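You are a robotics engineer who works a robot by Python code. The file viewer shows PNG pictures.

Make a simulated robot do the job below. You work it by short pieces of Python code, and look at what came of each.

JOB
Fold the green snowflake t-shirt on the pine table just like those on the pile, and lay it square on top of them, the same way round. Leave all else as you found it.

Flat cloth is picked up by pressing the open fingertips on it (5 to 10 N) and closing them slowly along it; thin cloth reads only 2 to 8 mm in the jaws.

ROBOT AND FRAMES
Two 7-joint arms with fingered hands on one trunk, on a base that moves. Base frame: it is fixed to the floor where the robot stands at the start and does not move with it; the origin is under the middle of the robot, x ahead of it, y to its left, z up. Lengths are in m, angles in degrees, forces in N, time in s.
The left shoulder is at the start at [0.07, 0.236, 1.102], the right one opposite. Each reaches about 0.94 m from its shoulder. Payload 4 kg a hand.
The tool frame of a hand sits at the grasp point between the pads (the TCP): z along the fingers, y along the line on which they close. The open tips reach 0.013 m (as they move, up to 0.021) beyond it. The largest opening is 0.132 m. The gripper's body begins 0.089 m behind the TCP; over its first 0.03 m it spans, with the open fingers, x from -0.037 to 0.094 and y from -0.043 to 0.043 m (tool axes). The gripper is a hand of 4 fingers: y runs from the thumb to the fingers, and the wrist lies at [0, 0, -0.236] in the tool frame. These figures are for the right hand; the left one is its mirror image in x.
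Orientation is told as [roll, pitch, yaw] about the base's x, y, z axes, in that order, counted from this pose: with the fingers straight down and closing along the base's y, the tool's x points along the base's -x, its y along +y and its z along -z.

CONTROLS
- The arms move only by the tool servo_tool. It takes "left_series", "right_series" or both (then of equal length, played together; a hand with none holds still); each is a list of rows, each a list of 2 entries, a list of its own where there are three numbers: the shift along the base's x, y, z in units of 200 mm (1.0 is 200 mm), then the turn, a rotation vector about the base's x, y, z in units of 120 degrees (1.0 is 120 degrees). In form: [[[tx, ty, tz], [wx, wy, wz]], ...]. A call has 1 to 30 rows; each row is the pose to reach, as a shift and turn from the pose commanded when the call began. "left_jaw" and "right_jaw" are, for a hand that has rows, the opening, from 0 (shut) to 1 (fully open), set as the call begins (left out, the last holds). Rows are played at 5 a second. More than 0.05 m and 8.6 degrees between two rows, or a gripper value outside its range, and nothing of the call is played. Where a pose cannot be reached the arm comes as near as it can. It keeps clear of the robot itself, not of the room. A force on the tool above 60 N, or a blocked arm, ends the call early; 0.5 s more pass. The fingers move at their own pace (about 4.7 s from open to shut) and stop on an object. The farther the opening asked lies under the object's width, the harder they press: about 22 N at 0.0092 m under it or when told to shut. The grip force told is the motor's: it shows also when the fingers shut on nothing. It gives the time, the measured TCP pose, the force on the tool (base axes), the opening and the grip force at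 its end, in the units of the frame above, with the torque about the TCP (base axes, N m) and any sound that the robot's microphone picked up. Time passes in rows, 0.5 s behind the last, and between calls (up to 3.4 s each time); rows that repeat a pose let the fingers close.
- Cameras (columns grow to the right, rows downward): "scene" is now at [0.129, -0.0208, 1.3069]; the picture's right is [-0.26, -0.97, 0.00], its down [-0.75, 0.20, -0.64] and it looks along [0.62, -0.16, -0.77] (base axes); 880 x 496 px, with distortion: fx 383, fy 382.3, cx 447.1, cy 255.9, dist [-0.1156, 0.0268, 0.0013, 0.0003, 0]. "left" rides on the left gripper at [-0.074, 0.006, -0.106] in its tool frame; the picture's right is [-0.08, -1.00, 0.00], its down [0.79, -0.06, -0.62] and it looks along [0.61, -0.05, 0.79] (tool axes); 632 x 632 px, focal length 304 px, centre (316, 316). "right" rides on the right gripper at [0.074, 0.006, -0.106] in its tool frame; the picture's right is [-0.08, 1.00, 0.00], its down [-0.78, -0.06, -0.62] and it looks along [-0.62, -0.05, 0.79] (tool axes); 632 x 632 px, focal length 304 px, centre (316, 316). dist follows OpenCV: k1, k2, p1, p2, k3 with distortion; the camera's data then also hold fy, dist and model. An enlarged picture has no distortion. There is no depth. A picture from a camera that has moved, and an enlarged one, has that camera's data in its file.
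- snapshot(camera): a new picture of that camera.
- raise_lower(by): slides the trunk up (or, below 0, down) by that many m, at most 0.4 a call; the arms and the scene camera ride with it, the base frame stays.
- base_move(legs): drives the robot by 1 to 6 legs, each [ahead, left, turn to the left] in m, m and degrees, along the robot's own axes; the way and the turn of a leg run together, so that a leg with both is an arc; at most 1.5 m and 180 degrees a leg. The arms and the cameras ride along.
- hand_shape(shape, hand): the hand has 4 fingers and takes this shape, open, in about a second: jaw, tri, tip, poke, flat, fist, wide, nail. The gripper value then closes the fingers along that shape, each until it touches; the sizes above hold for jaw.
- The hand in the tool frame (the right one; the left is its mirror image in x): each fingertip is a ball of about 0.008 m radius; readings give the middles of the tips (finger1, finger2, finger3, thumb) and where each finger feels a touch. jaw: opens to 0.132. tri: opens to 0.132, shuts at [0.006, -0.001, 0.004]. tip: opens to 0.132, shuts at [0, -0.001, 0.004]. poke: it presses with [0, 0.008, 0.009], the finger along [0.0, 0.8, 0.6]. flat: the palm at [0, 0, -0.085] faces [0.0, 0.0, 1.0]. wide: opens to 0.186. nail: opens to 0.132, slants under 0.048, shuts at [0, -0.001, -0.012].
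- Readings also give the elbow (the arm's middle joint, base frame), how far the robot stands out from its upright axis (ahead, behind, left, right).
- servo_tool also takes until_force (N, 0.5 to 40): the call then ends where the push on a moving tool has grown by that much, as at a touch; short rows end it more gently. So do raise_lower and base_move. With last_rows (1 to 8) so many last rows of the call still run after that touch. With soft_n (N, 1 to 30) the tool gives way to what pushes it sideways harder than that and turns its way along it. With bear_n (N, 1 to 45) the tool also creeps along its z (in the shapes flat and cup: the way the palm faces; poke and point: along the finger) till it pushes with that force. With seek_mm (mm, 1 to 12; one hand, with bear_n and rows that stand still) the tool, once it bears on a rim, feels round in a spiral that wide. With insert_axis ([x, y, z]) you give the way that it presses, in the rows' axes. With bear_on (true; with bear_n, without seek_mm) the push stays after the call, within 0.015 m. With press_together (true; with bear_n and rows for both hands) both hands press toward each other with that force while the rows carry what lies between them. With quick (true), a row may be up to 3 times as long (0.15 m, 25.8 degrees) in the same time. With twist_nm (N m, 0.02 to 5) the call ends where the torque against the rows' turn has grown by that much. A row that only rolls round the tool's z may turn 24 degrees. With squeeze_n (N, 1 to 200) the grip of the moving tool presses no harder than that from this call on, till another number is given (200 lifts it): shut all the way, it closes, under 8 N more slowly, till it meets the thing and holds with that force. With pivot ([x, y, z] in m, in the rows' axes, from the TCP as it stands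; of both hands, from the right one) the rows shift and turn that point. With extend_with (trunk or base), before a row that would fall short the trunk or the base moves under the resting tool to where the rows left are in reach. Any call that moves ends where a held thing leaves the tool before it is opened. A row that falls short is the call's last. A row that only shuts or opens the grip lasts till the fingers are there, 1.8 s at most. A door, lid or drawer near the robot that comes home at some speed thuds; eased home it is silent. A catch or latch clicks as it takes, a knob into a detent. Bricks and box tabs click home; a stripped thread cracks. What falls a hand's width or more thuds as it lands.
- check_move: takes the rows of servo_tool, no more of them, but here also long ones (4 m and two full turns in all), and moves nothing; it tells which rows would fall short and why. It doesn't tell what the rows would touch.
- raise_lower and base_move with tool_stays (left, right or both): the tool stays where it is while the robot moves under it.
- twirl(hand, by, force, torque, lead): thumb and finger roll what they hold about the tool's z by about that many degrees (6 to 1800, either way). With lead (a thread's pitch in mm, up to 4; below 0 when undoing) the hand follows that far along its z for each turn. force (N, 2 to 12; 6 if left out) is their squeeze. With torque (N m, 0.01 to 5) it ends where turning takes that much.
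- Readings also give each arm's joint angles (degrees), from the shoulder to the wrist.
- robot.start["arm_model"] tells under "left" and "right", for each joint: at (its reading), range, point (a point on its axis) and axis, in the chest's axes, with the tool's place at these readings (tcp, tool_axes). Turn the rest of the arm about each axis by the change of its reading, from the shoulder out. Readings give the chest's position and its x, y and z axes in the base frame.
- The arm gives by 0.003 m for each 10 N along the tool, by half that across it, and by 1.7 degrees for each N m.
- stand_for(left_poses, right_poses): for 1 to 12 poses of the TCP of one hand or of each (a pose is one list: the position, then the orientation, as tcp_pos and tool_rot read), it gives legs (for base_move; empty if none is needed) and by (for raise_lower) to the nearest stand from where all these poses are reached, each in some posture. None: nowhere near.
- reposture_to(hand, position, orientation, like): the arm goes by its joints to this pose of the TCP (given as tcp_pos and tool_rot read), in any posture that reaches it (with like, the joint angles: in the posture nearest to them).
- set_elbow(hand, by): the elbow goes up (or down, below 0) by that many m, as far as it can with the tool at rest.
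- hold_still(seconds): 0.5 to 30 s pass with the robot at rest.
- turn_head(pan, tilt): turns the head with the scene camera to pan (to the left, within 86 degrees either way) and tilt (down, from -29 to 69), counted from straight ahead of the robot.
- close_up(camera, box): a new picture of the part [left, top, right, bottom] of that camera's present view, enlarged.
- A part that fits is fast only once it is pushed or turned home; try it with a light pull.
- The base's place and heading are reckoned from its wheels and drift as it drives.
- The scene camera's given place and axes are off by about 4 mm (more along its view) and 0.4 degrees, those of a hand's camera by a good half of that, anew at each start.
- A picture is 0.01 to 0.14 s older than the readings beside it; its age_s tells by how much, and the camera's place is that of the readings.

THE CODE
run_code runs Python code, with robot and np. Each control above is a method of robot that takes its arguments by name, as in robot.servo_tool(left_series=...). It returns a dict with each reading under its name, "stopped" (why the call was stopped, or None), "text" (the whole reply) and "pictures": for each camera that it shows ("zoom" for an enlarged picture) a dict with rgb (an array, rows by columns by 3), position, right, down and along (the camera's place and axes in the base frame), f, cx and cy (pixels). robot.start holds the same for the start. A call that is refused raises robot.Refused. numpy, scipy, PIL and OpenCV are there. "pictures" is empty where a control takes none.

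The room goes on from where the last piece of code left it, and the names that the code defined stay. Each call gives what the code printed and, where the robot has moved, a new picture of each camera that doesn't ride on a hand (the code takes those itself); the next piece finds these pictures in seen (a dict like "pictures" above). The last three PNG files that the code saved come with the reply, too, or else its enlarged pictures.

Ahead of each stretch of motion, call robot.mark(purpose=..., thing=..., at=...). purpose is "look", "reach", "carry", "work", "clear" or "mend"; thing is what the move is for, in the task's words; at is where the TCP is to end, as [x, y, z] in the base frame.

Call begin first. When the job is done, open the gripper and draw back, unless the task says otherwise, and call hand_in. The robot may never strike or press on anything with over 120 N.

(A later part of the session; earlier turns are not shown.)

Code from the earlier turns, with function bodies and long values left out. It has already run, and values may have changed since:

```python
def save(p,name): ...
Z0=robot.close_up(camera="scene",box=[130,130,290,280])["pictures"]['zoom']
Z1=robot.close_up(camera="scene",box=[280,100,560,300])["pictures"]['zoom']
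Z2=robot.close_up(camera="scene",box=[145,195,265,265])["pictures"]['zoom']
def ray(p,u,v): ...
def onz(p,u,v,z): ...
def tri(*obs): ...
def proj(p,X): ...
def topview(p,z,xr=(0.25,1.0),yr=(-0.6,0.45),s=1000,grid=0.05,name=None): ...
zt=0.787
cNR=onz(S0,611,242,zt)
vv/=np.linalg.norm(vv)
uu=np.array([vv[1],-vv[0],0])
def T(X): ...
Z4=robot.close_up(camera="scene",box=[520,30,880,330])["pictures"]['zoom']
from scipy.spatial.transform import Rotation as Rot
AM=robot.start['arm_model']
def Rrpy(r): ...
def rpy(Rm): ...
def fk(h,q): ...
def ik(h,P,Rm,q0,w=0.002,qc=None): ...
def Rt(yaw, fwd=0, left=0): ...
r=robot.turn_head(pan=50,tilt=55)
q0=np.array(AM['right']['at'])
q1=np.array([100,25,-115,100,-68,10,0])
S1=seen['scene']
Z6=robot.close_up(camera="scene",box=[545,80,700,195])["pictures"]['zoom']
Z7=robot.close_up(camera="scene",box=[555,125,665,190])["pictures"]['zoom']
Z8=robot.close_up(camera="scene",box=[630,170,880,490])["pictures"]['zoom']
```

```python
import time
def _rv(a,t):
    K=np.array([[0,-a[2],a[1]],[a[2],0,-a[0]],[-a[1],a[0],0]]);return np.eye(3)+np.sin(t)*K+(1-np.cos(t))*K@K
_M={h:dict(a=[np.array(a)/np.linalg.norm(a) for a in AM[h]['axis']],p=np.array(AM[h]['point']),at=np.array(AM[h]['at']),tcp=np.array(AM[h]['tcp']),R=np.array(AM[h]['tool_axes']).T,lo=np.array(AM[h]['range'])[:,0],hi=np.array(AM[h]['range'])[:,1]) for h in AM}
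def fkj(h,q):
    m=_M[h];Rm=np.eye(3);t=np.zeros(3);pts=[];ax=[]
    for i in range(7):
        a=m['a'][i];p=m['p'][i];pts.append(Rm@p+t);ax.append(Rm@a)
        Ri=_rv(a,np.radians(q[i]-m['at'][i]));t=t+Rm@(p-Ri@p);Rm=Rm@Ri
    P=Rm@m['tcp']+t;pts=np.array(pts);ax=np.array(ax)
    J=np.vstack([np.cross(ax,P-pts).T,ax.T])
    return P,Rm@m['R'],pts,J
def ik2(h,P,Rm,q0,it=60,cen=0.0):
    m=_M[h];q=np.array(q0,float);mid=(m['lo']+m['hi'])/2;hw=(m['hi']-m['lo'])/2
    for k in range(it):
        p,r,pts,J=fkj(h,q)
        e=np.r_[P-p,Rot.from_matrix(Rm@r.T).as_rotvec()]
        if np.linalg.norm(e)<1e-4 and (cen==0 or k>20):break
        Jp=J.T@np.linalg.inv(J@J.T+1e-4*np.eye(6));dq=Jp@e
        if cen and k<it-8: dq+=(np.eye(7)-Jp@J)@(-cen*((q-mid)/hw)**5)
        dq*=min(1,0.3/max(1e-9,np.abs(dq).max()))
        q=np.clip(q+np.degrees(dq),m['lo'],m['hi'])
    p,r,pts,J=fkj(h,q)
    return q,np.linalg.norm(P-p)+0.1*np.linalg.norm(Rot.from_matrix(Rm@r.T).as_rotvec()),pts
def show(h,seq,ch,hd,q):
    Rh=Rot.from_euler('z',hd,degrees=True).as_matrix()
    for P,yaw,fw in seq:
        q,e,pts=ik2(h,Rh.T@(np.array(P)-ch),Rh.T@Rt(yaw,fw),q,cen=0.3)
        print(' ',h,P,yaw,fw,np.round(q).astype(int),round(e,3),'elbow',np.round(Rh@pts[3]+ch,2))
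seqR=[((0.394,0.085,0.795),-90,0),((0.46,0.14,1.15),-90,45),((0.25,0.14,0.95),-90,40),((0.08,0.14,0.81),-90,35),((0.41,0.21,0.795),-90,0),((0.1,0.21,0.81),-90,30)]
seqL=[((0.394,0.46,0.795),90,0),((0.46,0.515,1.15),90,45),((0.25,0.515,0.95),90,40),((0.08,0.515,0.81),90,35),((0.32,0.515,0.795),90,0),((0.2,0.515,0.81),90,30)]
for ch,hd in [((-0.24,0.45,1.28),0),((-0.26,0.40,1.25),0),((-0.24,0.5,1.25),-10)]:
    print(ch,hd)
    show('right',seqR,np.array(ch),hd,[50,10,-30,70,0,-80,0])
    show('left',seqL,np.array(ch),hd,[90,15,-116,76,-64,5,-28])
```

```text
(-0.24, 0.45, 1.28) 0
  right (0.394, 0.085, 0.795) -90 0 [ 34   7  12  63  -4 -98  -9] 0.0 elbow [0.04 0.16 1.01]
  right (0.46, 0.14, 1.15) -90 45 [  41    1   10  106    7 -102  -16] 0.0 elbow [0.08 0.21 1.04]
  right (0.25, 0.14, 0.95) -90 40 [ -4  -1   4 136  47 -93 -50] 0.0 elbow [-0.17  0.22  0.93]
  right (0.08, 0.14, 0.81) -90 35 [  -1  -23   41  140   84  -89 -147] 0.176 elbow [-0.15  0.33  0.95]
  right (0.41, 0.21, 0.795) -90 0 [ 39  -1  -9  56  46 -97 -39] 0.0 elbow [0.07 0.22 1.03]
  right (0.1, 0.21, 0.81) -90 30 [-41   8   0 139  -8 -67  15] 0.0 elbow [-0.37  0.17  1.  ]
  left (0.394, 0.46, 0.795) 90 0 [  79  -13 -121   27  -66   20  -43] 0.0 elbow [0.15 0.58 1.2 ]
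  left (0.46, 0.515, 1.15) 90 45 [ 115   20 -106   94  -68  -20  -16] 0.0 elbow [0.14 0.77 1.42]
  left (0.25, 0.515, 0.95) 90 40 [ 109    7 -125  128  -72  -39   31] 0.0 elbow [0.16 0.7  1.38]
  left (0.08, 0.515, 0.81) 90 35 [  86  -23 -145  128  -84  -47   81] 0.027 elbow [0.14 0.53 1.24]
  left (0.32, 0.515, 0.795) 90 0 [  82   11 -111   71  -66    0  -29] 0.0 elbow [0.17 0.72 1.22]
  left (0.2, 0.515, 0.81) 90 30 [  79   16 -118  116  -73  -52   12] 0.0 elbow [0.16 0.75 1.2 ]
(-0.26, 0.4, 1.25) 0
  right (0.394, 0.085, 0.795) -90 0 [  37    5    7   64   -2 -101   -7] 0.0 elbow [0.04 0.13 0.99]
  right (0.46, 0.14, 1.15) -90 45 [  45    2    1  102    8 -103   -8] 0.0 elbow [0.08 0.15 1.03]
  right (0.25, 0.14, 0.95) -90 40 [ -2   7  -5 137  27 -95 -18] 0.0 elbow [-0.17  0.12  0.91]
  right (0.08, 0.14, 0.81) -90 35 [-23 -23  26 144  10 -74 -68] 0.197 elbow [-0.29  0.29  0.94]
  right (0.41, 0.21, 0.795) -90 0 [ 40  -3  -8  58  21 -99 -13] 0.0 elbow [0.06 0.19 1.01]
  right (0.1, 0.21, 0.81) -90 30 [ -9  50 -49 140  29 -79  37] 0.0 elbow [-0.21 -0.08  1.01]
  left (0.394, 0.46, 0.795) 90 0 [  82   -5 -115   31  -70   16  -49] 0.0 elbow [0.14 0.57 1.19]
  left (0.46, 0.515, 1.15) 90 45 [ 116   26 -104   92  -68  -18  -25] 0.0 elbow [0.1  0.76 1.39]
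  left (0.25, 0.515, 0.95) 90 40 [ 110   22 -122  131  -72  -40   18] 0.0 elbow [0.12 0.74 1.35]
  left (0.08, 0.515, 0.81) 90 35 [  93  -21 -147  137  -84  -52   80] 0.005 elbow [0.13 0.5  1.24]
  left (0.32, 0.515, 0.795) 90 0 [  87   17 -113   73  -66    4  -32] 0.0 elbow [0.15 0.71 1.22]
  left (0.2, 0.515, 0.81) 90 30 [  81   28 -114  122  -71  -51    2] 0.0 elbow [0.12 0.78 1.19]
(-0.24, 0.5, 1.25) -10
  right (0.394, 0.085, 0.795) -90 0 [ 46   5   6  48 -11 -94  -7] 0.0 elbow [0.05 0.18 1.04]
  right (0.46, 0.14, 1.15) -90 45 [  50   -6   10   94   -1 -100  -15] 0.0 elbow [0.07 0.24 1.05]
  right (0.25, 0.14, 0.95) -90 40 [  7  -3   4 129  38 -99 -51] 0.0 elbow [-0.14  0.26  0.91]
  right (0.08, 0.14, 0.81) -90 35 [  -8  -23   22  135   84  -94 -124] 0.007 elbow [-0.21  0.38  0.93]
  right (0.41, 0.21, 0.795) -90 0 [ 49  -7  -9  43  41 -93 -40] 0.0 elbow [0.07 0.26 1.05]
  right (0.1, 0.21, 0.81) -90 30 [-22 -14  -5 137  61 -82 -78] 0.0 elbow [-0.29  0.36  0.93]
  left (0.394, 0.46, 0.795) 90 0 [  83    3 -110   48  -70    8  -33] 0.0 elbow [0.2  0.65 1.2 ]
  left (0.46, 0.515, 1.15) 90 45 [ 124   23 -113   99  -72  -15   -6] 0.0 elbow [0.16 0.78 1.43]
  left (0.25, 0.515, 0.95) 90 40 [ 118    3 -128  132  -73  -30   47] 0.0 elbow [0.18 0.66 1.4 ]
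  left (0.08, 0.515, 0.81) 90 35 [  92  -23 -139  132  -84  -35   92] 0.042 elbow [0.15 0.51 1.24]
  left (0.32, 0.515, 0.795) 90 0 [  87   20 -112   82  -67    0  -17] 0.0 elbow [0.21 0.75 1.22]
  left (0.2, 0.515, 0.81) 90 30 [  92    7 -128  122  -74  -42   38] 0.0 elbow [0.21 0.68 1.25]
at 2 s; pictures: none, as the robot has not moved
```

```python
def track(h,seq,ch,hd,q,cen,verbose=False):
    Rh=Rot.from_euler('z',hd,degrees=True).as_matrix();m=_M[h]
    P0,y0,f0=seq[0];q,e,pts=ik2(h,Rh.T@(np.array(P0)-ch),Rh.T@Rt(y0,f0),q,cen=cen)
    out=[];worst=0;mm=1e9;ev=1e9
    for (Pa,ya,fa),(Pb,yb,fb) in zip(seq[:-1],seq[1:]):
        for s in np.linspace(0,1,9)[1:]:
            P=np.array(Pa)*(1-s)+np.array(Pb)*s
            q,e,pts=ik2(h,Rh.T@(P-ch),Rh.T@Rt(ya*(1-s)+yb*s,fa*(1-s)+fb*s),q,it=30,cen=cen)
            worst=max(worst,e);mm=min(mm,np.min(np.minimum(q-m['lo'],m['hi']-q)));ev=min(ev,(Rh@pts[3]+ch)[1])
        if verbose: print('   ',Pb,np.round(q).astype(int),np.round(Rh@pts[3]+ch,2))
    return round(worst,3),round(mm),round(ev,2)
seqR=[((0.394,0.085,0.95),-90,10),((0.394,0.085,0.795),-90,0),((0.46,0.14,1.15),-90,25),((0.25,0.14,0.93),-90,20),((0.10,0.14,0.81),-90,20),((0.42,0.21,0.85),-90,10),((0.42,0.21,0.795),-90,0),((0.27,0.21,0.93),-90,10),((0.13,0.21,0.81),-90,20)]
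seqL=[((0.394,0.46,0.95),90,10),((0.394,0.46,0.795),90,0),((0.46,0.515,1.15),90,25),((0.25,0.515,0.93),90,20),((0.10,0.515,0.81),90,20),((0.34,0.515,0.85),90,10),((0.34,0.515,0.795),90,0),((0.27,0.515,0.86),90,10),((0.21,0.515,0.81),90,20)]
for ch,hd in [((-0.27,0.45,1.22),0),((-0.26,0.48,1.22),-8),((-0.24,0.48,1.3),-8),((-0.28,0.42,1.15),0)]:
    print(ch,hd)
    for cen in (0,0.1):
        print(' R up',track('right',seqR,np.array(ch),hd,[90,20,-110,60,-65,0,-120+360-90],cen),'R dn',track('right',seqR,np.array(ch),hd,[50,10,-30,70,0,-80,0],cen),'L',track('left',seqL,np.array(ch),hd,[90,15,-116,76,-64,5,-28],cen))
ch=np.array((-0.26,0.48,1.22))
for q0 in ([90,20,-110,60,-65,0,150],[70,30,-70,60,-60,-40,100],[50,10,-30,70,0,-80,0]):
    print(track('right',seqR,ch,-8,q0,0.0,True))
```

```text
(-0.27, 0.45, 1.22) 0
 R up (np.float64(0.0), 5, np.float64(-0.12)) R dn (np.float64(0.085), 0, np.float64(0.16)) L (np.float64(0.0), 0, np.float64(0.56))
 R up (np.float64(0.0), 5, np.float64(-0.12)) R dn (np.float64(0.085), 0, np.float64(0.14)) L (np.float64(0.0), 7, np.float64(0.57))
(-0.26, 0.48, 1.22) -8
 R up (np.float64(0.0), 0, np.float64(-0.1)) R dn (np.float64(0.071), 0, np.float64(0.17)) L (np.float64(0.0), 3, np.float64(0.63))
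 R up (np.float64(0.0), 1, np.float64(-0.1)) R dn (np.float64(0.071), 0, np.float64(0.17)) L (np.float64(0.0), 10, np.float64(0.63))
(-0.24, 0.48, 1.3) -8
 R up (np.float64(0.002), 0, np.float64(-0.1)) R dn (np.float64(0.007), 0, np.float64(0.17)) L (np.float64(0.0), 6, np.float64(0.62))
 R up (np.float64(0.002), 0, np.float64(-0.09)) R dn (np.float64(0.01), 0, np.float64(0.17)) L (np.float64(0.0), 10, np.float64(0.62))
(-0.28, 0.42, 1.15) 0
 R up (np.float64(0.017), 0, np.float64(-0.13)) R dn (np.float64(0.149), 0, np.float64(0.14)) L (np.float64(0.0), 1, np.float64(0.57))
 R up (np.float64(0.016), 0, np.float64(-0.13)) R dn (np.float64(0.149), 0, np.float64(0.11)) L (np.float64(0.0), 4, np.float64(0.57))
    (0.394, 0.085, 0.795) [  84    8 -136   20  -64   40  106] [0.11 0.16 1.17]
    (0.46, 0.14, 1.15) [114  23 -98  49 -82   8 110] [0.06 0.09 1.35]
    (0.25, 0.14, 0.93) [ 95  57 -96 114 -75 -13 138] [-0.05 -0.06  1.24]
    (0.1, 0.14, 0.81) [  79   73 -105  134  -58  -34  134] [-0.14 -0.1   1.19]
    (0.42, 0.21, 0.85) [  89   17 -102   51  -70    2  118] [0.1  0.12 1.21]
    (0.42, 0.21, 0.795) [  84   -5 -146   18  -58   49  123] [0.12 0.24 1.16]
    (0.27, 0.21, 0.93) [ 94  40 -92 101 -84  -5 143] [0.03 0.   1.24]
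    (0.13, 0.21, 0.81) [  77   56 -100  132  -69  -37  152] [-0.05 -0.06  1.17]
(np.float64(0.0), 0, np.float64(-0.1))
    (0.394, 0.085, 0.795) [  83    7 -136   17  -65   41  105] [0.11 0.17 1.16]
    (0.46, 0.14, 1.15) [ 147    7 -147   77   -9   50 -172] [-0.02  0.18  1.5 ]
    (0.25, 0.14, 0.93) [ 140   34 -147  118  -31    6 -172] [-0.04  0.03  1.43]
    (0.1, 0.14, 0.81) [ 120   61 -147  134  -37  -26 -172] [-0.1  -0.08  1.29]
    (0.42, 0.21, 0.85) [ 116    1 -147   71  -13   39 -172] [0.1  0.21 1.35]
    (0.42, 0.21, 0.795) [ 105   -3 -147   52   -8   57 -172] [0.12 0.23 1.28]
    (0.27, 0.21, 0.93) [ 136   14 -147  109  -25   20 -172] [0.01 0.13 1.45]
    (0.13, 0.21, 0.81) [ 118   33 -147  133  -31  -28 -172] [0.02 0.03 1.34]
(np.float64(0.902), 0, np.float64(-0.08))
    (0.394, 0.085, 0.795) [ 48   5   5  50  -6 -98  -9] [0.04 0.17 1.01]
    (0.46, 0.14, 1.15) [  68   -2    6   71   -4 -114   -7] [0.1  0.2  1.12]
    (0.25, 0.14, 0.93) [  20   -3    9  119   -1 -115  -15] [-0.08  0.23  0.91]
    (0.1, 0.14, 0.81) [ -12  -14   18  136    1 -102  -31] [-0.26  0.32  0.88]
    (0.42, 0.21, 0.85) [  43   -4   -3   68    0 -100   -3] [0.03 0.23 0.99]
    (0.42, 0.21, 0.795) [ 50  -4  -3  46   0 -96  -2] [0.06 0.23 1.02]
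    (0.27, 0.21, 0.93) [  27   -3   -3  110    0 -115   -4] [-0.04  0.23  0.93]
    (0.13, 0.21, 0.81) [ -13   -3   -1  134    0 -101   -8] [-0.27  0.26  0.88]
(np.float64(0.071), 0, np.float64(0.17))
at 2 s; pictures: none, as the robot has not moved
```

```python
for ch,hd in [((-0.23,0.43,1.36),0),((-0.23,0.45,1.36),-8),((-0.25,0.42,1.33),-4),((-0.21,0.43,1.40),-5)]:
    print(ch,hd)
    for cen in (0,0.1):
        print(' R dn',track('right',seqR,np.array(ch),hd,[50,10,-10,70,0,-80,0],cen),'L',track('left',seqL,np.array(ch),hd,[90,15,-116,76,-64,5,-28],cen))
ch=np.array((-0.23,0.43,1.35))
print(track('right',seqR,ch,-5,[40,15,-15,70,0,-80,0],0.1,True))
print(track('left',seqL,ch,-5,[90,15,-116,76,-64,5,-28],0.1,True))
```

```text
(-0.23, 0.43, 1.36) 0
 R dn (np.float64(0.003), 0, np.float64(0.15)) L (np.float64(0.0), 0, np.float64(0.54))
 R dn (np.float64(0.035), 0, np.float64(0.15)) L (np.float64(0.0), 6, np.float64(0.56))
(-0.23, 0.45, 1.36) -8
 R dn (np.float64(0.0), 4, np.float64(0.15)) L (np.float64(0.0), 12, np.float64(0.61))
 R dn (np.float64(0.005), 0, np.float64(0.15)) L (np.float64(0.0), 9, np.float64(0.61))
(-0.25, 0.42, 1.33) -4
 R dn (np.float64(0.0), 3, np.float64(0.14)) L (np.float64(0.0), 11, np.float64(0.57))
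 R dn (np.float64(0.0), 3, np.float64(0.13)) L (np.float64(0.0), 11, np.float64(0.56))
(-0.21, 0.43, 1.4) -5
 R dn (np.float64(0.0), 6, np.float64(0.15)) L (np.float64(0.0), 15, np.float64(0.59))
 R dn (np.float64(0.0), 6, np.float64(0.1)) L (np.float64(0.0), 14, np.float64(0.58))
    (0.394, 0.085, 0.795) [ 36   4   4  49  -5 -85  -6] [0.04 0.15 1.09]
    (0.46, 0.14, 1.15) [  46    0   -1   89    7 -110  -10] [0.09 0.17 1.13]
    (0.25, 0.14, 0.93) [   0    4   -5  119   25 -100  -23] [-0.15  0.16  1.  ]
    (0.1, 0.14, 0.81) [-26 -23  16 125   8 -76 -41] [-0.29  0.33  1.05]
    (0.42, 0.21, 0.85) [ 31  -5  -8  66  20 -87 -16] [0.02 0.21 1.07]
    (0.42, 0.21, 0.795) [ 41  -5  -5  41   3 -82  -1] [0.07 0.2  1.11]
    (0.27, 0.21, 0.93) [  10    4  -14  110   13 -110   -4] [-0.09  0.17  1.01]
    (0.13, 0.21, 0.81) [-25   4 -13 122  21 -76 -14] [-0.31  0.19  1.02]
(np.float64(0.003), 0, np.float64(0.15))
    (0.394, 0.46, 0.795) [  69   -1 -101   31  -67   -1  -52] [0.18 0.6  1.22]
    (0.46, 0.515, 1.15) [ 113   24 -111   87  -70   -2  -23] [0.17 0.75 1.47]
    (0.25, 0.515, 0.93) [  90   29 -115  119  -69  -31    3] [0.19 0.77 1.34]
    (0.1, 0.515, 0.81) [  65   22 -120  121  -74  -58   17] [0.16 0.74 1.2 ]
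    (0.34, 0.515, 0.85) [  74   26 -101   84  -66  -21  -29] [0.18 0.76 1.26]
    (0.34, 0.515, 0.795) [  69   19 -100   64  -66  -11  -40] [0.18 0.71 1.22]
    (0.27, 0.515, 0.86) [  76   30 -105  101  -67  -25  -16] [0.17 0.78 1.27]
    (0.21, 0.515, 0.81) [  59   33 -100  109  -65  -52  -17] [0.13 0.8  1.19]
(np.float64(0.0), 10, np.float64(0.6))
at 2 s; pictures: none, as the robot has not moved
```

```python
th=np.degrees(np.arctan2(uu[1],uu[0]))
def B(p): return np.array([*(cNR[:2]+p[0]*uu[:2]+p[1]*vv[:2]),p[2]])
def RB(yaw,fwd=0,left=0): return Rot.from_euler('z',th,degrees=True).as_matrix()@Rt(yaw,fwd,left)
last=None
def rep(r,hands=('left','right')):
    global last; last=r
    print('t',r['t'],'stopped',r['stopped'],'base',r.get('robot x, y, heading'),'chest z',r['chest position'][2])
    for h in hands:
        print(' ',h,'T',T(np.array(r[h+'_tcp_pos'])),'rot',r[h+'_tool_rot'],'F',r[h+'_contact_force'],'w',r[h+'_grip_width'],'g',r[h+'_grip_force'],'\n     q',r[h+'_joint angles'],'elbow',T(np.array(r[h+'_elbow'])))
def leg_to(u,v,hd,r):
    x,y,h=r['robot x, y, heading'];tgt=B([u,v,0])[:2];dh=th+hd-h;a=np.radians(dh)
    d=Rot.from_euler('z',-h,degrees=True).apply([tgt[0]-x,tgt[1]-y,0])
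    if abs(a)>1e-4: d=Rot.from_euler('z',-dh/2,degrees=True).apply(d)*(a/2)/np.sin(a/2)
    return [float(d[0]),float(d[1]),float(dh)]
leg=leg_to(-0.33,0.71,-5,r);print(leg)
robot.mark(purpose="reach",thing="green t-shirt (room for the right arm to change posture)",at=[0.49,-0.07,1.26])
r=robot.base_move(legs=[leg]);rep(r)
r=robot.raise_lower(by=0.25);rep(r)
r=robot.turn_head(pan=-8,tilt=56)
print(r['text'])
```

```text
[0.028724137531523343, 0.1806417468965841, 8.393851620136038]
t 3.7 stopped None base [0.0127, 0.1879, 8.6] chest z 1.1014
  left T [0.1542 0.7584 0.9619] rot [0.5, 0.4, 8.5] F [0.1, 0.1, 0.0] w 0.1318 g 0.0 
     q [133.1, 21.2, -114.1, 108.2, -71.4, 35.7, -96.0] elbow [0.0234 1.0185 1.321 ]
  right T [0.0881 0.364  1.012 ] rot [-0.1, 0.4, 9.1] F [0.1, 0.2, -0.3] w 0.1318 g 0.1 
     q [-19.2, 136.8, 35.7, 116.0, -74.3, 41.9, 54.2] elbow [-0.1854  0.2399  1.3441]
t 7.2 stopped None base [0.0127, 0.1879, 8.6] chest z 1.3516
  left T [0.1536 0.7575 1.211 ] rot [0.6, 0.4, 8.4] F [0.1, 0.1, 0.2] w 0.1318 g 0.0 
     q [132.9, 21.3, -113.9, 108.4, -71.5, 35.5, -95.9] elbow [0.0244 1.0192 1.57  ]
  right T [0.0877 0.3624 1.2604] rot [0.0, 0.4, 9.1] F [-0.2, 0.5, -0.3] w 0.1318 g 0.1 
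     q [-19.2, 136.7, 35.5, 116.2, -74.2, 41.8, 54.4] elbow [-0.1855  0.2387  1.5939]
t: 8.9
left_tcp_pos: [0.4724, 0.339, 1.2117]
left_tool_rot: [0.6, 0.3, 8.4]
left_contact_force: [0.2, 0.2, 0.2]
left_moment: [-0.03, 0.03, -0.01]
left_grip_width: 0.1318
left_grip_force: 0.1
left_shape: jaw
left_fingertips: [[-0.0232, 0.0738, 0.0051], [0.0003, 0.0739, 0.0049], [0.0231, 0.074, 0.0046], [-0.0003, -0.0761, 0.0037]]
left_joint angles: [133.0, 21.2, -113.9, 108.3, -71.5, 35.6, -95.9]
left_elbow: [0.2849, 0.5631, 1.57]
right_tcp_pos: [0.4999, -0.0601, 1.2612]
right_tool_rot: [0.0, 0.3, 9.1]
right_contact_force: [0.0, 0.3, -0.3]
right_moment: [-0.05, 0.0, 0.0]
right_grip_width: 0.1318
right_grip_force: 0.1
right_shape: jaw
right_fingertips: [[0.0233, 0.0741, 0.0052], [-0.0002, 0.0742, 0.0048], [-0.0229, 0.0738, 0.0057], [-0.0003, -0.0746, 0.0044]]
right_joint angles: [-19.1, 136.7, 35.5, 116.2, -74.2, 41.9, 54.4]
right_elbow: [0.263, -0.244, 1.5939]
trunk travel left (down, up): [-0.831, 0.109]
robot x, y, heading: [0.0127, 0.1879, 8.6]
stands out: [0.58, 0.29, 0.4, 0.55]
chest position: [0.0195, 0.1838, 1.3516]
chest axes: [[0.9888, 0.149, -0.0031], [-0.149, 0.9888, 0.0008], [0.0032, -0.0003, 1.0]]
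head pan, tilt: [-8.0, 56.0]
at 9 s; pictures: scene
```

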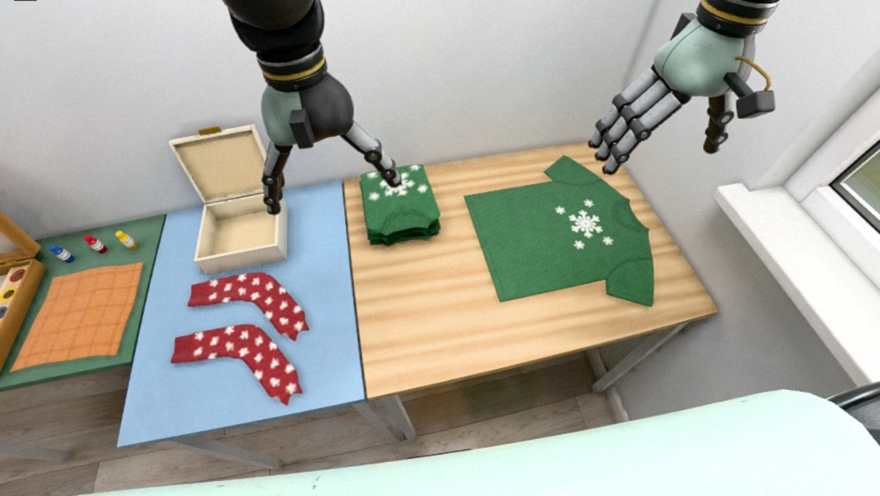

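```python
S2=seen['scene']
Z9=robot.close_up(camera="scene",box=[335,155,475,260])["pictures"]['zoom']; save(Z9,'z9.png')
Z10=robot.close_up(camera="scene",box=[450,135,730,325])["pictures"]['zoom']; save(Z10,'z10.png')
robot.mark(purpose="reach",thing="green t-shirt, far shoulder",at=B([0.21,0.43,1.12]).tolist())
try:
    r=robot.reposture_to(hand="right",position=B([0.21,0.43,1.12]).tolist(),orientation=rpy(RB(-90,28)).tolist(),like=[28,10,-10,100,5,-100,0])
    rep(r);print(r['text'])
except robot.Refused as e: print('refused',e)
```

```text
t 15.2 stopped None base [0.0127, 0.1879, 8.6] chest z 1.3515
  left T [0.1541 0.7569 1.2118] rot [0.6, 0.3, 8.4] F [0.0, 0.2, 0.0] w 0.1318 g 0.1 
     q [133.3, 21.2, -114.3, 108.5, -71.1, 35.8, -95.7] elbow [0.0234 1.0185 1.572 ]
  right T [0.2099 0.4297 1.1199] rot [27.8, 0.2, -76.5] F [-0.6, 0.0, -0.9] w 0.1318 g 0.1 
     q [120.5, 52.2, -118.1, 123.7, -64.7, -11.7, 153.8] elbow [-0.0902  0.1984  1.459 ]
t: 15.2
left_tcp_pos: [0.4723, 0.3391, 1.2118]
left_tool_rot: [0.6, 0.3, 8.4]
left_contact_force: [0.0, 0.2, 0.0]
left_moment: [-0.02, 0.01, 0.0]
left_grip_width: 0.1318
left_grip_force: 0.1
left_shape: jaw
left_fingertips: [[-0.0232, 0.0738, 0.0051], [0.0003, 0.0739, 0.0049], [0.0231, 0.074, 0.0046], [-0.0003, -0.0761, 0.0037]]
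left_joint angles: [133.3, 21.2, -114.3, 108.5, -71.1, 35.8, -95.7]
left_elbow: [0.2841, 0.563, 1.572]
right_tcp_pos: [0.6029, 0.0339, 1.1199]
right_tool_rot: [27.8, 0.2, -76.5]
right_contact_force: [-0.6, 0.0, -0.9]
right_moment: [0.01, -0.15, -0.01]
right_grip_width: 0.1318
right_grip_force: 0.1
right_shape: jaw
right_fingertips: [[0.0233, 0.0741, 0.0052], [-0.0002, 0.0742, 0.0048], [-0.0229, 0.0738, 0.0057], [-0.0003, -0.0746, 0.0044]]
right_joint angles: [120.5, 52.2, -118.1, 123.7, -64.7, -11.7, 153.8]
right_elbow: [0.3651, -0.261, 1.459]
trunk travel left (down, up): [-0.831, 0.109]
robot x, y, heading: [0.0127, 0.1879, 8.6]
stands out: [0.64, 0.29, 0.4, 0.57]
chest position: [0.0199, 0.184, 1.3515]
chest axes: [[0.9888, 0.1491, -0.0034], [-0.149, 0.9888, 0.0007], [0.0035, -0.0002, 1.0]]
head pan, tilt: [-8.0, 56.0]
at 15 s; pictures: scene, z9.png, z10.png
```

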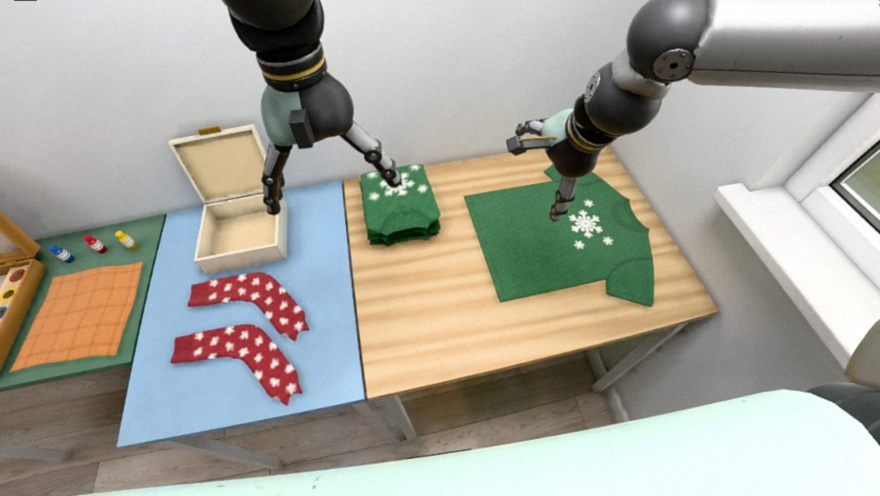

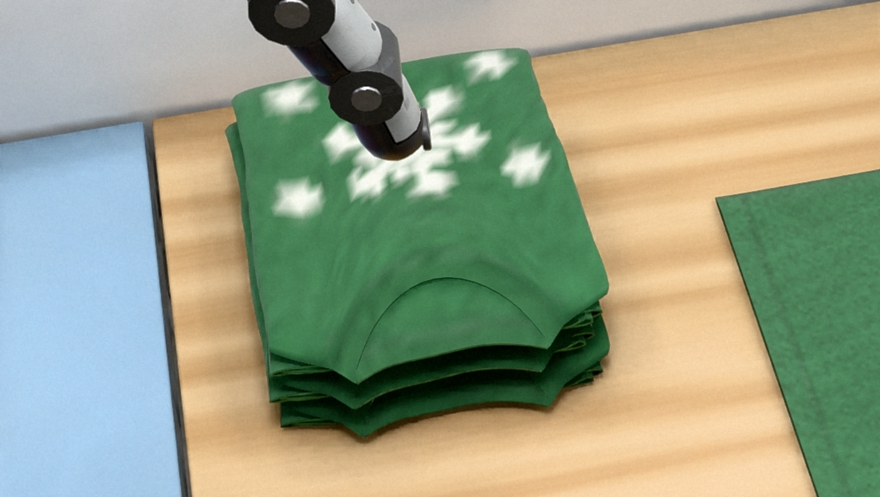

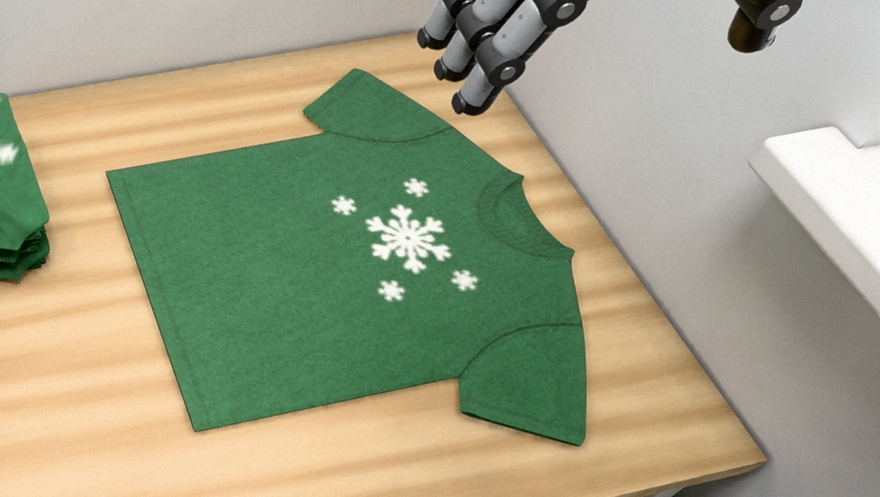

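```python
def selfmotion(h,q,sgn,n=200,step=3.0):
    m=_M[h];P,Rm,pts,J=fkj(h,q);out=[];prev=None;q=np.array(q,float)
    for k in range(n):
        _,_,pts,J=fkj(h,q);nv=np.linalg.svd(J)[2][-1]
        if prev is None:
            dz=fkj(h,q+nv)[2][3][2]-pts[3][2]; nv=nv*np.sign(dz)*sgn
        elif nv@prev<0: nv=-nv
        prev=nv;q=q+nv*step
        for _ in range(3):
            p,r_,pts,J=fkj(h,q);q=q+np.degrees(np.linalg.pinv(J)@np.r_[P-p,Rot.from_matrix(Rm@r_.T).as_rotvec()])
        out.append((q.copy(),pts[3].copy(),np.min(np.minimum(q-m['lo'],m['hi']-q))))
    return out
for q,e,mg in selfmotion('right',r['right_joint angles'],-1,n=110)[::6]: print(np.round(q).astype(int),np.round(e,2),round(mg))
S3=seen['scene']
print('sill top corner',tri((Z4,292,116),(Z10,765,141)),T(tri((Z4,292,116),(Z10,765,141))[0]))
print('sill low corner',T(tri((Z4,288,135),(Z10,750,163))[0]))
zs=T(tri((Z4,292,116),(Z10,765,141))[0])[2]
print('sill back',T(onz(Z10,833,127,zs)),'jamb',T(onz(Z10,858,147,zs)),'frame',T(onz(S3,797,200,zs)),T(onz(S3,880,300,zs)))
for n,(a,b) in dict(hemN=(195,431),hemF=(106,171),neckN=(574,251),neckF=(523,176),slN=(584,444),slF=(357,68),corner=(766,461)).items(): print(n,T(onz(Z10,a,b,zt+.002)))
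```

```text
[ 119   53 -116  124  -66  -12  154] [ 0.28 -0.49  0.1 ] 18
[ 109   55 -103  123  -73  -14  152] [ 0.28 -0.5   0.07] 11
[ 99  56 -90 122 -80 -16 151] [ 0.29 -0.5   0.04] 4
[ 89  55 -77 122 -86 -19 150] [ 0.29 -0.5   0.  ] -2
[ 79  53 -64 121 -93 -22 149] [ 0.3  -0.49 -0.03] -9
[  70   49  -52  120 -101  -25  148] [ 0.3  -0.48 -0.07] -17
[  62   44  -40  119 -110  -28  148] [ 0.31 -0.46 -0.1 ] -26
[  56   37  -30  118 -121  -32  149] [ 0.32 -0.43 -0.14] -37
[  52   29  -20  116 -132  -37  152] [ 0.33 -0.39 -0.17] -48
[  50   21  -12  115 -145  -41  156] [ 0.34 -0.35 -0.19] -61
[  49   12   -6  114 -158  -43  161] [ 0.34 -0.31 -0.2 ] -74
[  49    4    0  113 -171  -45  168] [ 0.35 -0.26 -0.2 ] -87
[  49   -4    6  113 -184  -45  175] [ 0.35 -0.22 -0.2 ] -100
[  50  -11   12  114 -198  -44  182] [ 0.35 -0.17 -0.19] -114
[  52  -20   18  115 -211  -42  187] [ 0.35 -0.13 -0.18] -127
[  55  -27   26  116 -223  -38  192] [ 0.34 -0.09 -0.16] -139
[  60  -35   36  117 -235  -34  195] [ 0.33 -0.05 -0.13] -151
[  66  -41   46  118 -245  -30  196] [ 0.33 -0.02 -0.09] -161
[  74  -46   58  119 -254  -27  197] [ 0.32 -0.   -0.05] -170
sill top corner (array([ 0.673 , -0.3554,  1.017 ]), [0.0014, 0.0014]) [0.1872 0.0347 1.017 ]
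sill low corner [0.1815 0.0398 0.9991]
sill back [ 0.1884 -0.0257  1.017 ] jamb [ 0.1649 -0.0302  1.017 ] frame [ 0.1218 -0.1231  1.017 ] [-0.1111 -0.1035  1.017 ]
hemN [0.1484 0.4908 0.789 ]
hemF [0.475  0.4913 0.789 ]
neckN [0.2593 0.0476 0.789 ]
neckF [0.3659 0.0482 0.789 ]
slN [0.0577 0.153  0.789 ]
slF [0.5689 0.1571 0.789 ]
corner [0.0064 0.0037 0.789 ]
at 15 s; pictures: none, as the robot has not moved
```

```python
def chest(r): return np.array(r['chest position']),np.array(r['chest axes']).T
def tochest(r,P,Rm):
    c,Rc=chest(r);return Rc.T@(P-c),Rc.T@Rm
def pathdev(h,qa,qb):
    ps=np.array([fkj(h,qa+(qb-qa)*s)[0] for s in np.linspace(0,1,21)])
    a,b=ps[0],ps[-1];d=b-a;L=max(np.linalg.norm(d),1e-6);t=np.clip((ps-a)@d/L**2,0,1)
    return np.linalg.norm(ps-(a+t[:,None]*d),axis=1).max(),min(a[2],b[2])-ps[:,2].min()
qa=np.array(r['right_joint angles'])
for P,fw in [((0.21,0.43,1.12),28),((0.25,0.40,1.05),20),((0.28,0.40,1.0),15),((0.25,0.40,0.95),10),((0.28,0.40,0.92),0),((0.3,0.40,1.0),30)]:
    p,Rm=tochest(r,B(P),RB(-90,fw))
    for q0 in ([28,10,-10,100,5,-100,0],[40,30,-35,90,20,-90,20]):
        q,e,pts=ik2('right',p,Rm,q0)
        print(P,fw,np.round(q).astype(int),round(e,3),np.round(pathdev('right',qa,q),3),'from start',np.round(pathdev('right',np.array(AM['right']['at']),q),3))
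```

```text
(0.21, 0.43, 1.12) 28 [  22   -1    1  126    4 -115   -9] 0.031 [0.411 0.   ] from start [0.26 0.  ]
(0.21, 0.43, 1.12) 28 [  22    3   -2  126   10 -115  -11] 0.031 [0.401 0.   ] from start [0.263 0.   ]
(0.25, 0.4, 1.05) 20 [  24    0    4  110    4 -114  -12] 0.0 [0.404 0.   ] from start [0.322 0.   ]
(0.25, 0.4, 1.05) 20 [  24    3    1  110   11 -114  -16] 0.0 [0.397 0.   ] from start [0.326 0.   ]
(0.28, 0.4, 1.0) 15 [  27    1    3   97    4 -109  -11] 0.0 [0.399 0.   ] from start [0.359 0.   ]
(0.28, 0.4, 1.0) 15 [  27    2    1   97    8 -109  -14] 0.0 [0.397 0.   ] from start [0.362 0.   ]
(0.25, 0.4, 0.95) 10 [  22    1    3   96    4 -108  -11] 0.0 [0.38 0.  ] from start [0.36 0.  ]
(0.25, 0.4, 0.95) 10 [  22    2    1   96    8 -108  -14] 0.0 [0.379 0.   ] from start [0.363 0.   ]
(0.28, 0.4, 0.92) 0 [  32    2    1   76    3 -108  -10] 0.0 [0.387 0.   ] from start [0.428 0.003]
(0.28, 0.4, 0.92) 0 [  32    2    0   76    6 -108  -12] 0.0 [0.387 0.   ] from start [0.43  0.003]
(0.3, 0.4, 1.0) 30 [ 20  -3   7 104   4 -94 -15] 0.0 [0.422 0.   ] from start [0.311 0.   ]
(0.3, 0.4, 1.0) 30 [ 20  -3   6 104   5 -94 -16] 0.0 [0.423 0.   ] from start [0.312 0.   ]
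at 15 s; pictures: none, as the robot has not moved
```

```python
res=[]
for u in (0.2,0.3,0.38):
  for v in (0.36,0.45,0.55):
    for z in (1.0,1.1,1.2):
      for fw in (45,60,75):
        p,Rm=tochest(r,B((u,v,z)),RB(-90,fw))
        for q0 in ([28,10,-10,100,5,-80,0],[45,40,-45,110,-20,-60,50]):
            q,e,pts=ik2('right',p,Rm,q0)
            if e<1e-3: res.append((pathdev('right',qa,q)[0],(u,v,z,fw),np.round(q).astype(int),np.round(pts[3],2)))
res.sort(key=lambda x:x[0])
for x in res[:8]:print(x)
print()
for x in [x for x in res if x[2][2]>-25][:8]:print(x)
```

```text
(np.float64(0.029918903262106576), (0.2, 0.45, 1.2, 60), array([ 79,  61, -67, 144, -84, -50, 159]), array([ 0.26, -0.52, -0.02]))
(np.float64(0.03574159998519127), (0.2, 0.36, 1.2, 45), array([ 69,  71, -46, 132, -84, -25, 138]), array([ 0.2 , -0.55, -0.03]))
(np.float64(0.06070169983096521), (0.3, 0.36, 1.2, 45), array([ 68,  56, -43, 111, -84, -32, 124]), array([ 0.27, -0.51, -0.06]))
(np.float64(0.07346493867345025), (0.2, 0.55, 1.1, 60), array([ 36,  47, -57, 138, -22, -82,  88]), array([ 0.23, -0.47, -0.2 ]))
(np.float64(0.08076988139763279), (0.2, 0.55, 1.1, 60), array([ 51,  51, -82, 138,  15, -82,  68]), array([ 0.26, -0.48, -0.15]))
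(np.float64(0.08590441769272548), (0.2, 0.36, 1.1, 45), array([ 24,  56, -11, 130, -84, -42, 120]), array([ 0.18, -0.52, -0.16]))
(np.float64(0.08848089964243672), (0.3, 0.55, 1.2, 75), array([ 59,  45, -79, 127,  28, -74,  53]), array([ 0.3 , -0.46, -0.13]))
(np.float64(0.09495859519835799), (0.38, 0.36, 1.2, 45), array([ 65,  41, -33,  90, -84, -42, 107]), array([ 0.32, -0.45, -0.09]))

(np.float64(0.08590441769272548), (0.2, 0.36, 1.1, 45), array([ 24,  56, -11, 130, -84, -42, 120]), array([ 0.18, -0.52, -0.16]))
(np.float64(0.10508192355489822), (0.2, 0.36, 1.2, 75), array([ -8,  96, -18, 143,  16, -46,  82]), array([ 0.1 , -0.58,  0.02]))
(np.float64(0.11974814591547209), (0.2, 0.36, 1.2, 60), array([ 21,  56,   4, 139, -84, -43, 120]), array([ 0.17, -0.52, -0.17]))
(np.float64(0.1227880809793476), (0.2, 0.36, 1.1, 60), array([ -4,  74, -10, 136, -23, -46,  90]), array([ 0.09, -0.57, -0.1 ]))
(np.float64(0.13354537390229168), (0.3, 0.36, 1.1, 45), array([ 35,  41, -12, 109, -84, -50, 103]), array([ 0.25, -0.46, -0.2 ]))
(np.float64(0.1357328225879541), (0.2, 0.36, 1.0, 45), array([  4,  55, -11, 124, -51, -48,  91]), array([ 0.11, -0.52, -0.2 ]))
(np.float64(0.148694735327272), (0.3, 0.36, 1.1, 60), array([ 19,  54, -19, 118, -37, -47,  81]), array([ 0.17, -0.51, -0.19]))
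(np.float64(0.15205691337541125), (0.3, 0.36, 1.0, 45), array([ 22,  44, -18, 106, -53, -49,  81]), array([ 0.19, -0.47, -0.23]))
at 15 s; pictures: none, as the robot has not moved
```

```python
res=[]
for P,fw in [((0.28,0.45,1.1),65),((0.28,0.5,1.1),65),((0.25,0.45,1.1),75),((0.3,0.45,1.12),55),((0.25,0.5,1.15),75)]:
    p,Rm=tochest(r,B(P),RB(-90,fw))
    q,e,pts=ik2('right',p,Rm,[15,0,0,115,0,-70,0])
    print(P,fw,e)
    for q2,el,mg in selfmotion('right',q,+1,n=40)[::5]:
        print('   ',np.round(q2).astype(int),np.round(el,2),round(mg),np.round(pathdev('right',qa,q2),3))
```

```text
(0.28, 0.45, 1.1) 65 6.274136666121539e-06
    [  2 -10   7 126 -13 -63  -3] [ 0.11 -0.18 -0.34] 13 [0.473 0.   ]
    [  3 -19  11 126 -12 -64 -14] [ 0.11 -0.13 -0.33] 4 [0.515 0.   ]
    [  5 -28  16 126 -10 -64 -25] [ 0.12 -0.08 -0.31] -5 [0.556 0.   ]
    [  7 -36  21 126  -8 -65 -36] [ 0.13 -0.04 -0.28] -13 [0.595 0.   ]
    [ 11 -44  27 126  -6 -65 -47] [ 0.15 -0.   -0.25] -21 [0.633 0.   ]
    [ 16 -51  34 126  -4 -65 -57] [ 0.16  0.02 -0.22] -28 [0.67 0.  ]
    [ 23 -56  42 126  -2 -65 -66] [ 0.17  0.04 -0.18] -33 [0.705 0.   ]
    [ 31 -60  51 126   0 -65 -74] [ 0.18  0.05 -0.16] -37 [0.74 0.  ]
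(0.28, 0.5, 1.1) 65 3.995856921018687e-05
    [  4   9 -18 126  16 -63   0] [ 0.12 -0.28 -0.34] 18 [0.362 0.   ]
    [  6  17 -23 126  15 -64  10] [ 0.13 -0.33 -0.33] 18 [0.316 0.   ]
    [ 10  26 -28 126  14 -64  21] [ 0.15 -0.37 -0.31] 18 [0.272 0.   ]
    [ 14  33 -33 126  12 -65  32] [ 0.17 -0.41 -0.28] 18 [0.231 0.   ]
    [ 19  39 -40 126   9 -65  42] [ 0.18 -0.44 -0.26] 18 [0.193 0.   ]
    [ 26  45 -47 126   7 -66  52] [ 0.2  -0.46 -0.23] 18 [0.159 0.   ]
    [ 33  49 -55 126   4 -66  62] [ 0.22 -0.48 -0.2 ] 18 [0.129 0.   ]
    [ 41  52 -63 126   2 -66  70] [ 0.23 -0.49 -0.17] 18 [0.104 0.   ]
(0.25, 0.45, 1.1) 75 3.092926983121568e-07
    [ -9  -9   7 130 -15 -46   0] [ 0.05 -0.19 -0.34] 14 [0.479 0.   ]
    [ -7 -19  13 130 -23 -47  -5] [ 0.06 -0.13 -0.33] 4 [0.514 0.   ]
    [ -5 -28  21 130 -30 -48 -10] [ 0.07 -0.08 -0.31] -5 [0.545 0.   ]
    [  0 -37  29 130 -36 -49 -15] [ 0.09 -0.04 -0.29] -14 [0.574 0.   ]
    [  5 -44  37 129 -42 -51 -20] [ 0.12 -0.01 -0.26] -21 [0.601 0.   ]
    [ 12 -50  47 129 -48 -52 -24] [ 0.14  0.02 -0.23] -27 [0.626 0.   ]
    [ 20 -54  58 129 -52 -54 -27] [ 0.16  0.03 -0.2 ] -31 [0.651 0.   ]
    [ 28 -57  68 129 -56 -55 -30] [ 0.18  0.04 -0.18] -34 [0.676 0.   ]
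(0.3, 0.45, 1.12) 55 1.4776996730600907e-07
    [ 13  -7   4 122 -10 -81   0] [ 0.18 -0.2  -0.33] 16 [0.439 0.   ]
    [ 14  -6   6 122 -21 -81   9] [ 0.18 -0.2  -0.33] 17 [0.426 0.   ]
    [ 15  -6   9 122 -33 -81  19] [ 0.19 -0.2  -0.33] 17 [0.411 0.   ]
    [ 16  -5  10 121 -43 -81  29] [ 0.19 -0.21 -0.32] 18 [0.394 0.   ]
    [ 18  -4  11 120 -54 -80  39] [ 0.2  -0.22 -0.32] 19 [0.373 0.   ]
    [ 20  -2  12 120 -64 -80  50] [ 0.21 -0.23 -0.32] 20 [0.348 0.   ]
    [ 21   2  10 119 -72 -78  62] [ 0.22 -0.25 -0.31] 12 [0.317 0.   ]
    [ 23   7   6 118 -78 -76  73] [ 0.23 -0.28 -0.3 ] 6 [0.278 0.   ]
(0.25, 0.5, 1.15) 75 4.052280806719651e-07
    [ -2   7 -18 135  20 -55  -7] [ 0.08 -0.27 -0.35] 9 [0.378 0.017]
    [  1  17 -25 134  27 -56  -1] [ 0.1  -0.33 -0.33] 10 [0.336 0.017]
    [  6  26 -32 134  33 -57   5] [ 0.13 -0.37 -0.31] 10 [0.296 0.016]
    [ 11  34 -40 134  38 -58  10] [ 0.15 -0.41 -0.29] 10 [0.259 0.016]
    [ 18  41 -49 134  43 -59  15] [ 0.17 -0.44 -0.26] 10 [0.226 0.015]
    [ 26  46 -59 134  48 -60  20] [ 0.2  -0.47 -0.23] 10 [0.199 0.014]
    [ 35  50 -69 134  52 -61  24] [ 0.22 -0.48 -0.2 ] 10 [0.178 0.013]
    [ 44  52 -79 134  55 -62  28] [ 0.24 -0.49 -0.17] 10 [0.16  0.012]
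at 15 s; pictures: none, as the robot has not moved
```

```python
from scipy.spatial.transform import Slerp
from scipy.interpolate import PchipInterpolator, CubicSpline
def pose(r,h): return np.array(r[h+'_tcp_pos']),Rrpy(r[h+'_tool_rot'])
def torows(P0,R0,poses):
    return [[((P-P0)/0.2).tolist(),(Rot.from_matrix(Rm@R0.T).as_rotvec(degrees=True)/120).tolist()] for P,Rm in poses]
def path(P0,R0,wps,n,ease=0.5,ts=None):
    Ps=np.array([P0]+[w[0] for w in wps]);Rs=Rot.from_matrix([R0]+[w[1] for w in wps])
    if ts is None:
        d=np.linalg.norm(np.diff(Ps,axis=0),axis=1)+0.2*(Rs[1:]*Rs[:-1].inv()).magnitude()+1e-6
        ts=np.r_[0,np.cumsum(d)]/d.sum()
    s=np.arange(1,n+1)/n;s=(1-ease)*s+ease*(0.5-0.5*np.cos(np.pi*s));s=np.clip(s,0,ts[-1])
    return list(zip(PchipInterpolator(ts,Ps)(s),Slerp(ts,Rs)(s).as_matrix()))
def rows_for(n,ease=0.5,ts=None,**W):
    out={}
    for h,wps in W.items():
        P0,R0=pose(last,h);out[h+'_series']=torows(P0,R0,path(P0,R0,wps,n,ease,ts))
    return out
rep(r)
rw=rows_for(16,left=[(B((0.24,0.75,1.06)),RB(90,15))],right=[(B((0.28,0.5,1.1)),RB(-90,65))])
c=robot.check_move(**rw);print(c)
```

```text
t 15.2 stopped None base [0.0127, 0.1879, 8.6] chest z 1.3515
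  left T [0.1541 0.7569 1.2118] rot [0.6, 0.3, 8.4] F [0.0, 0.2, 0.0] w 0.1318 g 0.1 
     q [133.3, 21.2, -114.3, 108.5, -71.1, 35.8, -95.7] elbow [0.0234 1.0185 1.572 ]
  right T [0.2099 0.4297 1.1199] rot [27.8, 0.2, -76.5] F [-0.6, 0.0, -0.9] w 0.1318 g 0.1 
     q [120.5, 52.2, -118.1, 123.7, -64.7, -11.7, 153.8] elbow [-0.0902  0.1984  1.459 ]
{'stopped': None, 'text': 'every row is in reach\nleft fingertips at the last pose, as now bent (base frame): [[0.482, 0.36, 1.037], [0.487, 0.337, 1.037], [0.493, 0.315, 1.037], [0.628, 0.371, 1.077]]\nright fingertips at the last pose, as now bent (base frame): [[0.684, 0.15, 1.165], [0.689, 0.127, 1.165], [0.695, 0.105, 1.165], [0.628, 0.112, 1.03]]', 'every row is in reach': '', 'left fingertips at the last pose, as now bent (base frame)': [[0.482, 0.36, 1.037], [0.487, 0.337, 1.037], [0.493, 0.315, 1.037], [0.628, 0.371, 1.077]], 'right fingertips at the last pose, as now bent (base frame)': [[0.684, 0.15, 1.165], [0.689, 0.127, 1.165], [0.695, 0.105, 1.165], [0.628, 0.112, 1.03]], 'pictures': {}}
at 15 s; pictures: scene
```

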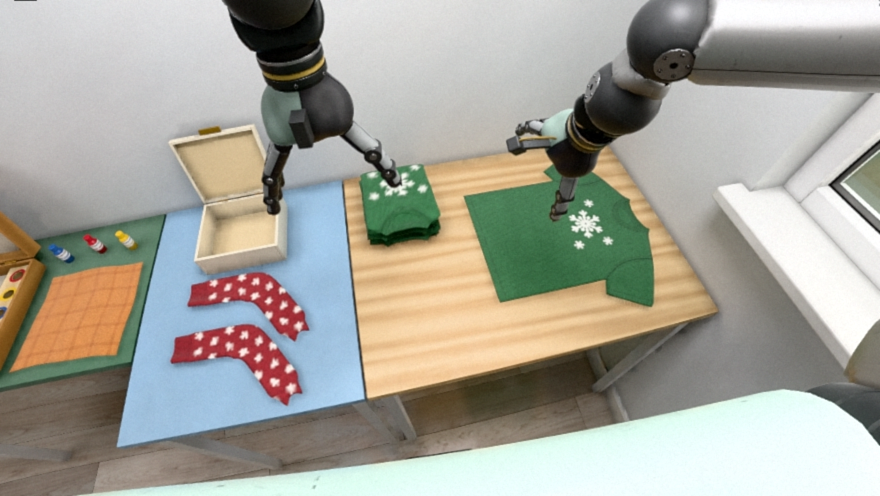

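```python
robot.mark(purpose="reach",thing="green t-shirt, far fold line at shoulder and hem",at=B((0.28,0.5,1.1)).tolist())
r=robot.servo_tool(**rw,left_jaw=0.38,right_jaw=0.38);rep(r)
r=robot.set_elbow(hand="right",by=-0.4);rep(r);print(r['text'])
```

```text
t 19.6 stopped None base [0.0127, 0.1879, 8.6] chest z 1.3522
  left T [0.239  0.7516 1.0612] rot [-14.9, -0.2, 103.4] F [-0.1, 0.0, 0.2] w 0.0499 g 0.0 
     q [110.4, 20.9, -114.2, 105.1, -68.6, -1.0, -2.3] elbow [0.0885 1.0111 1.4571]
  right T [0.2805 0.5009 1.1002] rot [65.3, -0.3, -76.6] F [-1.0, 0.7, -2.3] w 0.0499 g 0.1 
     q [102.1, 46.9, -127.9, 126.8, -11.4, -66.1, 123.4] elbow [-0.0441  0.2151  1.387 ]
t 22.8 stopped None base [0.0127, 0.1879, 8.6] chest z 1.3513
  left T [0.239  0.7519 1.061 ] rot [-14.9, -0.2, 103.4] F [0.1, 0.0, 0.5] w 0.0499 g 0.0 
     q [110.5, 20.9, -114.2, 105.0, -68.6, -0.8, -2.4] elbow [0.0882 1.0111 1.4561]
  right T [0.2802 0.5007 1.0997] rot [65.0, -0.3, -76.6] F [-0.9, 0.6, -2.0] w 0.0499 g 0.1 
     q [11.7, 28.9, -31.2, 126.7, 15.8, -65.2, 23.5] elbow [-0.2011  0.3113  1.0509]
t: 22.8
left_tcp_pos: [0.556, 0.354, 1.061]
left_tool_rot: [-14.9, -0.2, 103.4]
left_contact_force: [0.1, 0.0, 0.5]
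left_moment: [-0.01, 0.04, 0.0]
left_grip_width: 0.0499
left_grip_force: 0.0
left_shape: jaw
left_fingertips: [[-0.0227, 0.0327, 0.0045], [0.0003, 0.0325, 0.0054], [0.0226, 0.0326, 0.0048], [-0.0007, -0.035, 0.0035]]
left_joint angles: [110.5, 20.9, -114.2, 105.0, -68.6, -0.8, -2.4]
left_elbow: [0.3489, 0.5709, 1.4561]
right_tcp_pos: [0.6547, 0.1194, 1.0997]
right_tool_rot: [65.0, -0.3, -76.6]
right_contact_force: [-0.9, 0.6, -2.0]
right_moment: [0.04, -0.35, -0.12]
right_grip_width: 0.0499
right_grip_force: 0.1
right_shape: jaw
right_fingertips: [[0.0233, 0.0328, 0.0055], [-0.0001, 0.0326, 0.005], [-0.0229, 0.0333, 0.005], [0.0003, -0.0351, 0.0041]]
right_joint angles: [11.7, 28.9, -31.2, 126.7, 15.8, -65.2, 23.5]
right_elbow: [0.2309, -0.1771, 1.0509]
right hand out of reach, approached as far as the arm can: row 1
trunk travel left (down, up): [-0.831, 0.109]
robot x, y, heading: [0.0127, 0.1879, 8.6]
stands out: [0.65, 0.29, 0.4, 0.46]
chest position: [0.0198, 0.1848, 1.3513]
chest axes: [[0.9888, 0.149, -0.0033], [-0.149, 0.9888, 0.0003], [0.0033, 0.0002, 1.0]]
head pan, tilt: [-8.0, 56.0]
at 23 s; pictures: scene
```

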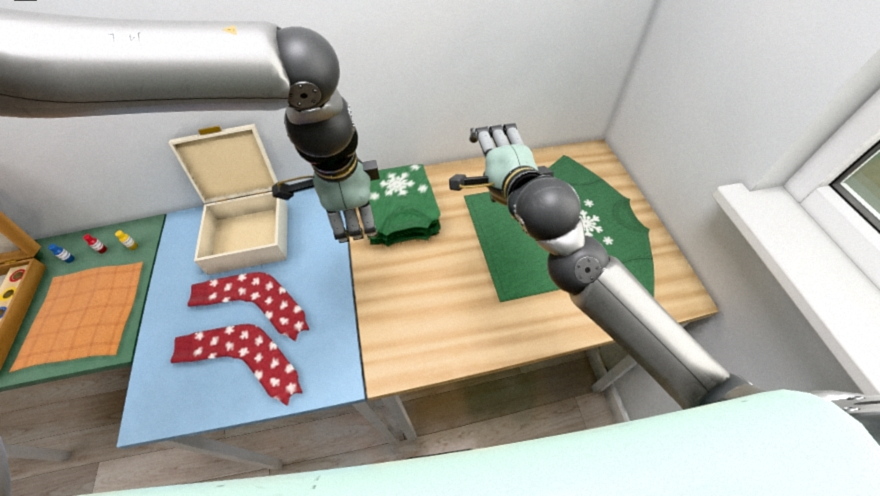

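```python
print(T(np.array([*r['robot x, y, heading'][:2],0])))
rw=rows_for(12,left=[(B((0.27,0.745,0.96)),RB(90,4))],right=[(B((0.295,0.40,0.95)),RB(-90,12))])
c=robot.check_move(**rw);print(c['text'])
if c['text'].startswith('every row'):
    r=robot.servo_tool(**rw);rep(r);print(r['stands out'])
```

```text
[-0.3281  0.7171  0.    ]
every row is in reach
left fingertips at the last pose, as now bent (base frame): [[0.55, 0.369, 0.952], [0.556, 0.347, 0.953], [0.561, 0.324, 0.953], [0.622, 0.363, 0.958]]
right fingertips at the last pose, as now bent (base frame): [[0.72, 0.055, 0.953], [0.725, 0.032, 0.952], [0.73, 0.01, 0.952], [0.66, 0.017, 0.939]]
t 25.7 stopped None base [0.0127, 0.1879, 8.6] chest z 1.3516
  left T [0.27   0.7446 0.9596] rot [-4.2, 0.3, 103.5] F [-0.1, 0.3, 0.3] w 0.0499 g 0.1 
     q [98.9, 14.1, -119.6, 82.9, -62.2, 7.7, -15.6] elbow [0.1092 0.9701 1.39  ]
  right T [0.2942 0.4004 0.9504] rot [12.1, 0.0, -76.7] F [0.0, 0.1, -0.7] w 0.0499 g 0.1 
     q [28.4, -3.9, 13.3, 87.7, -26.3, -104.3, 9.3] elbow [-0.0842  0.4726  1.061 ]
[0.7, 0.29, 0.38, 0.32]
at 26 s; pictures: scene
```

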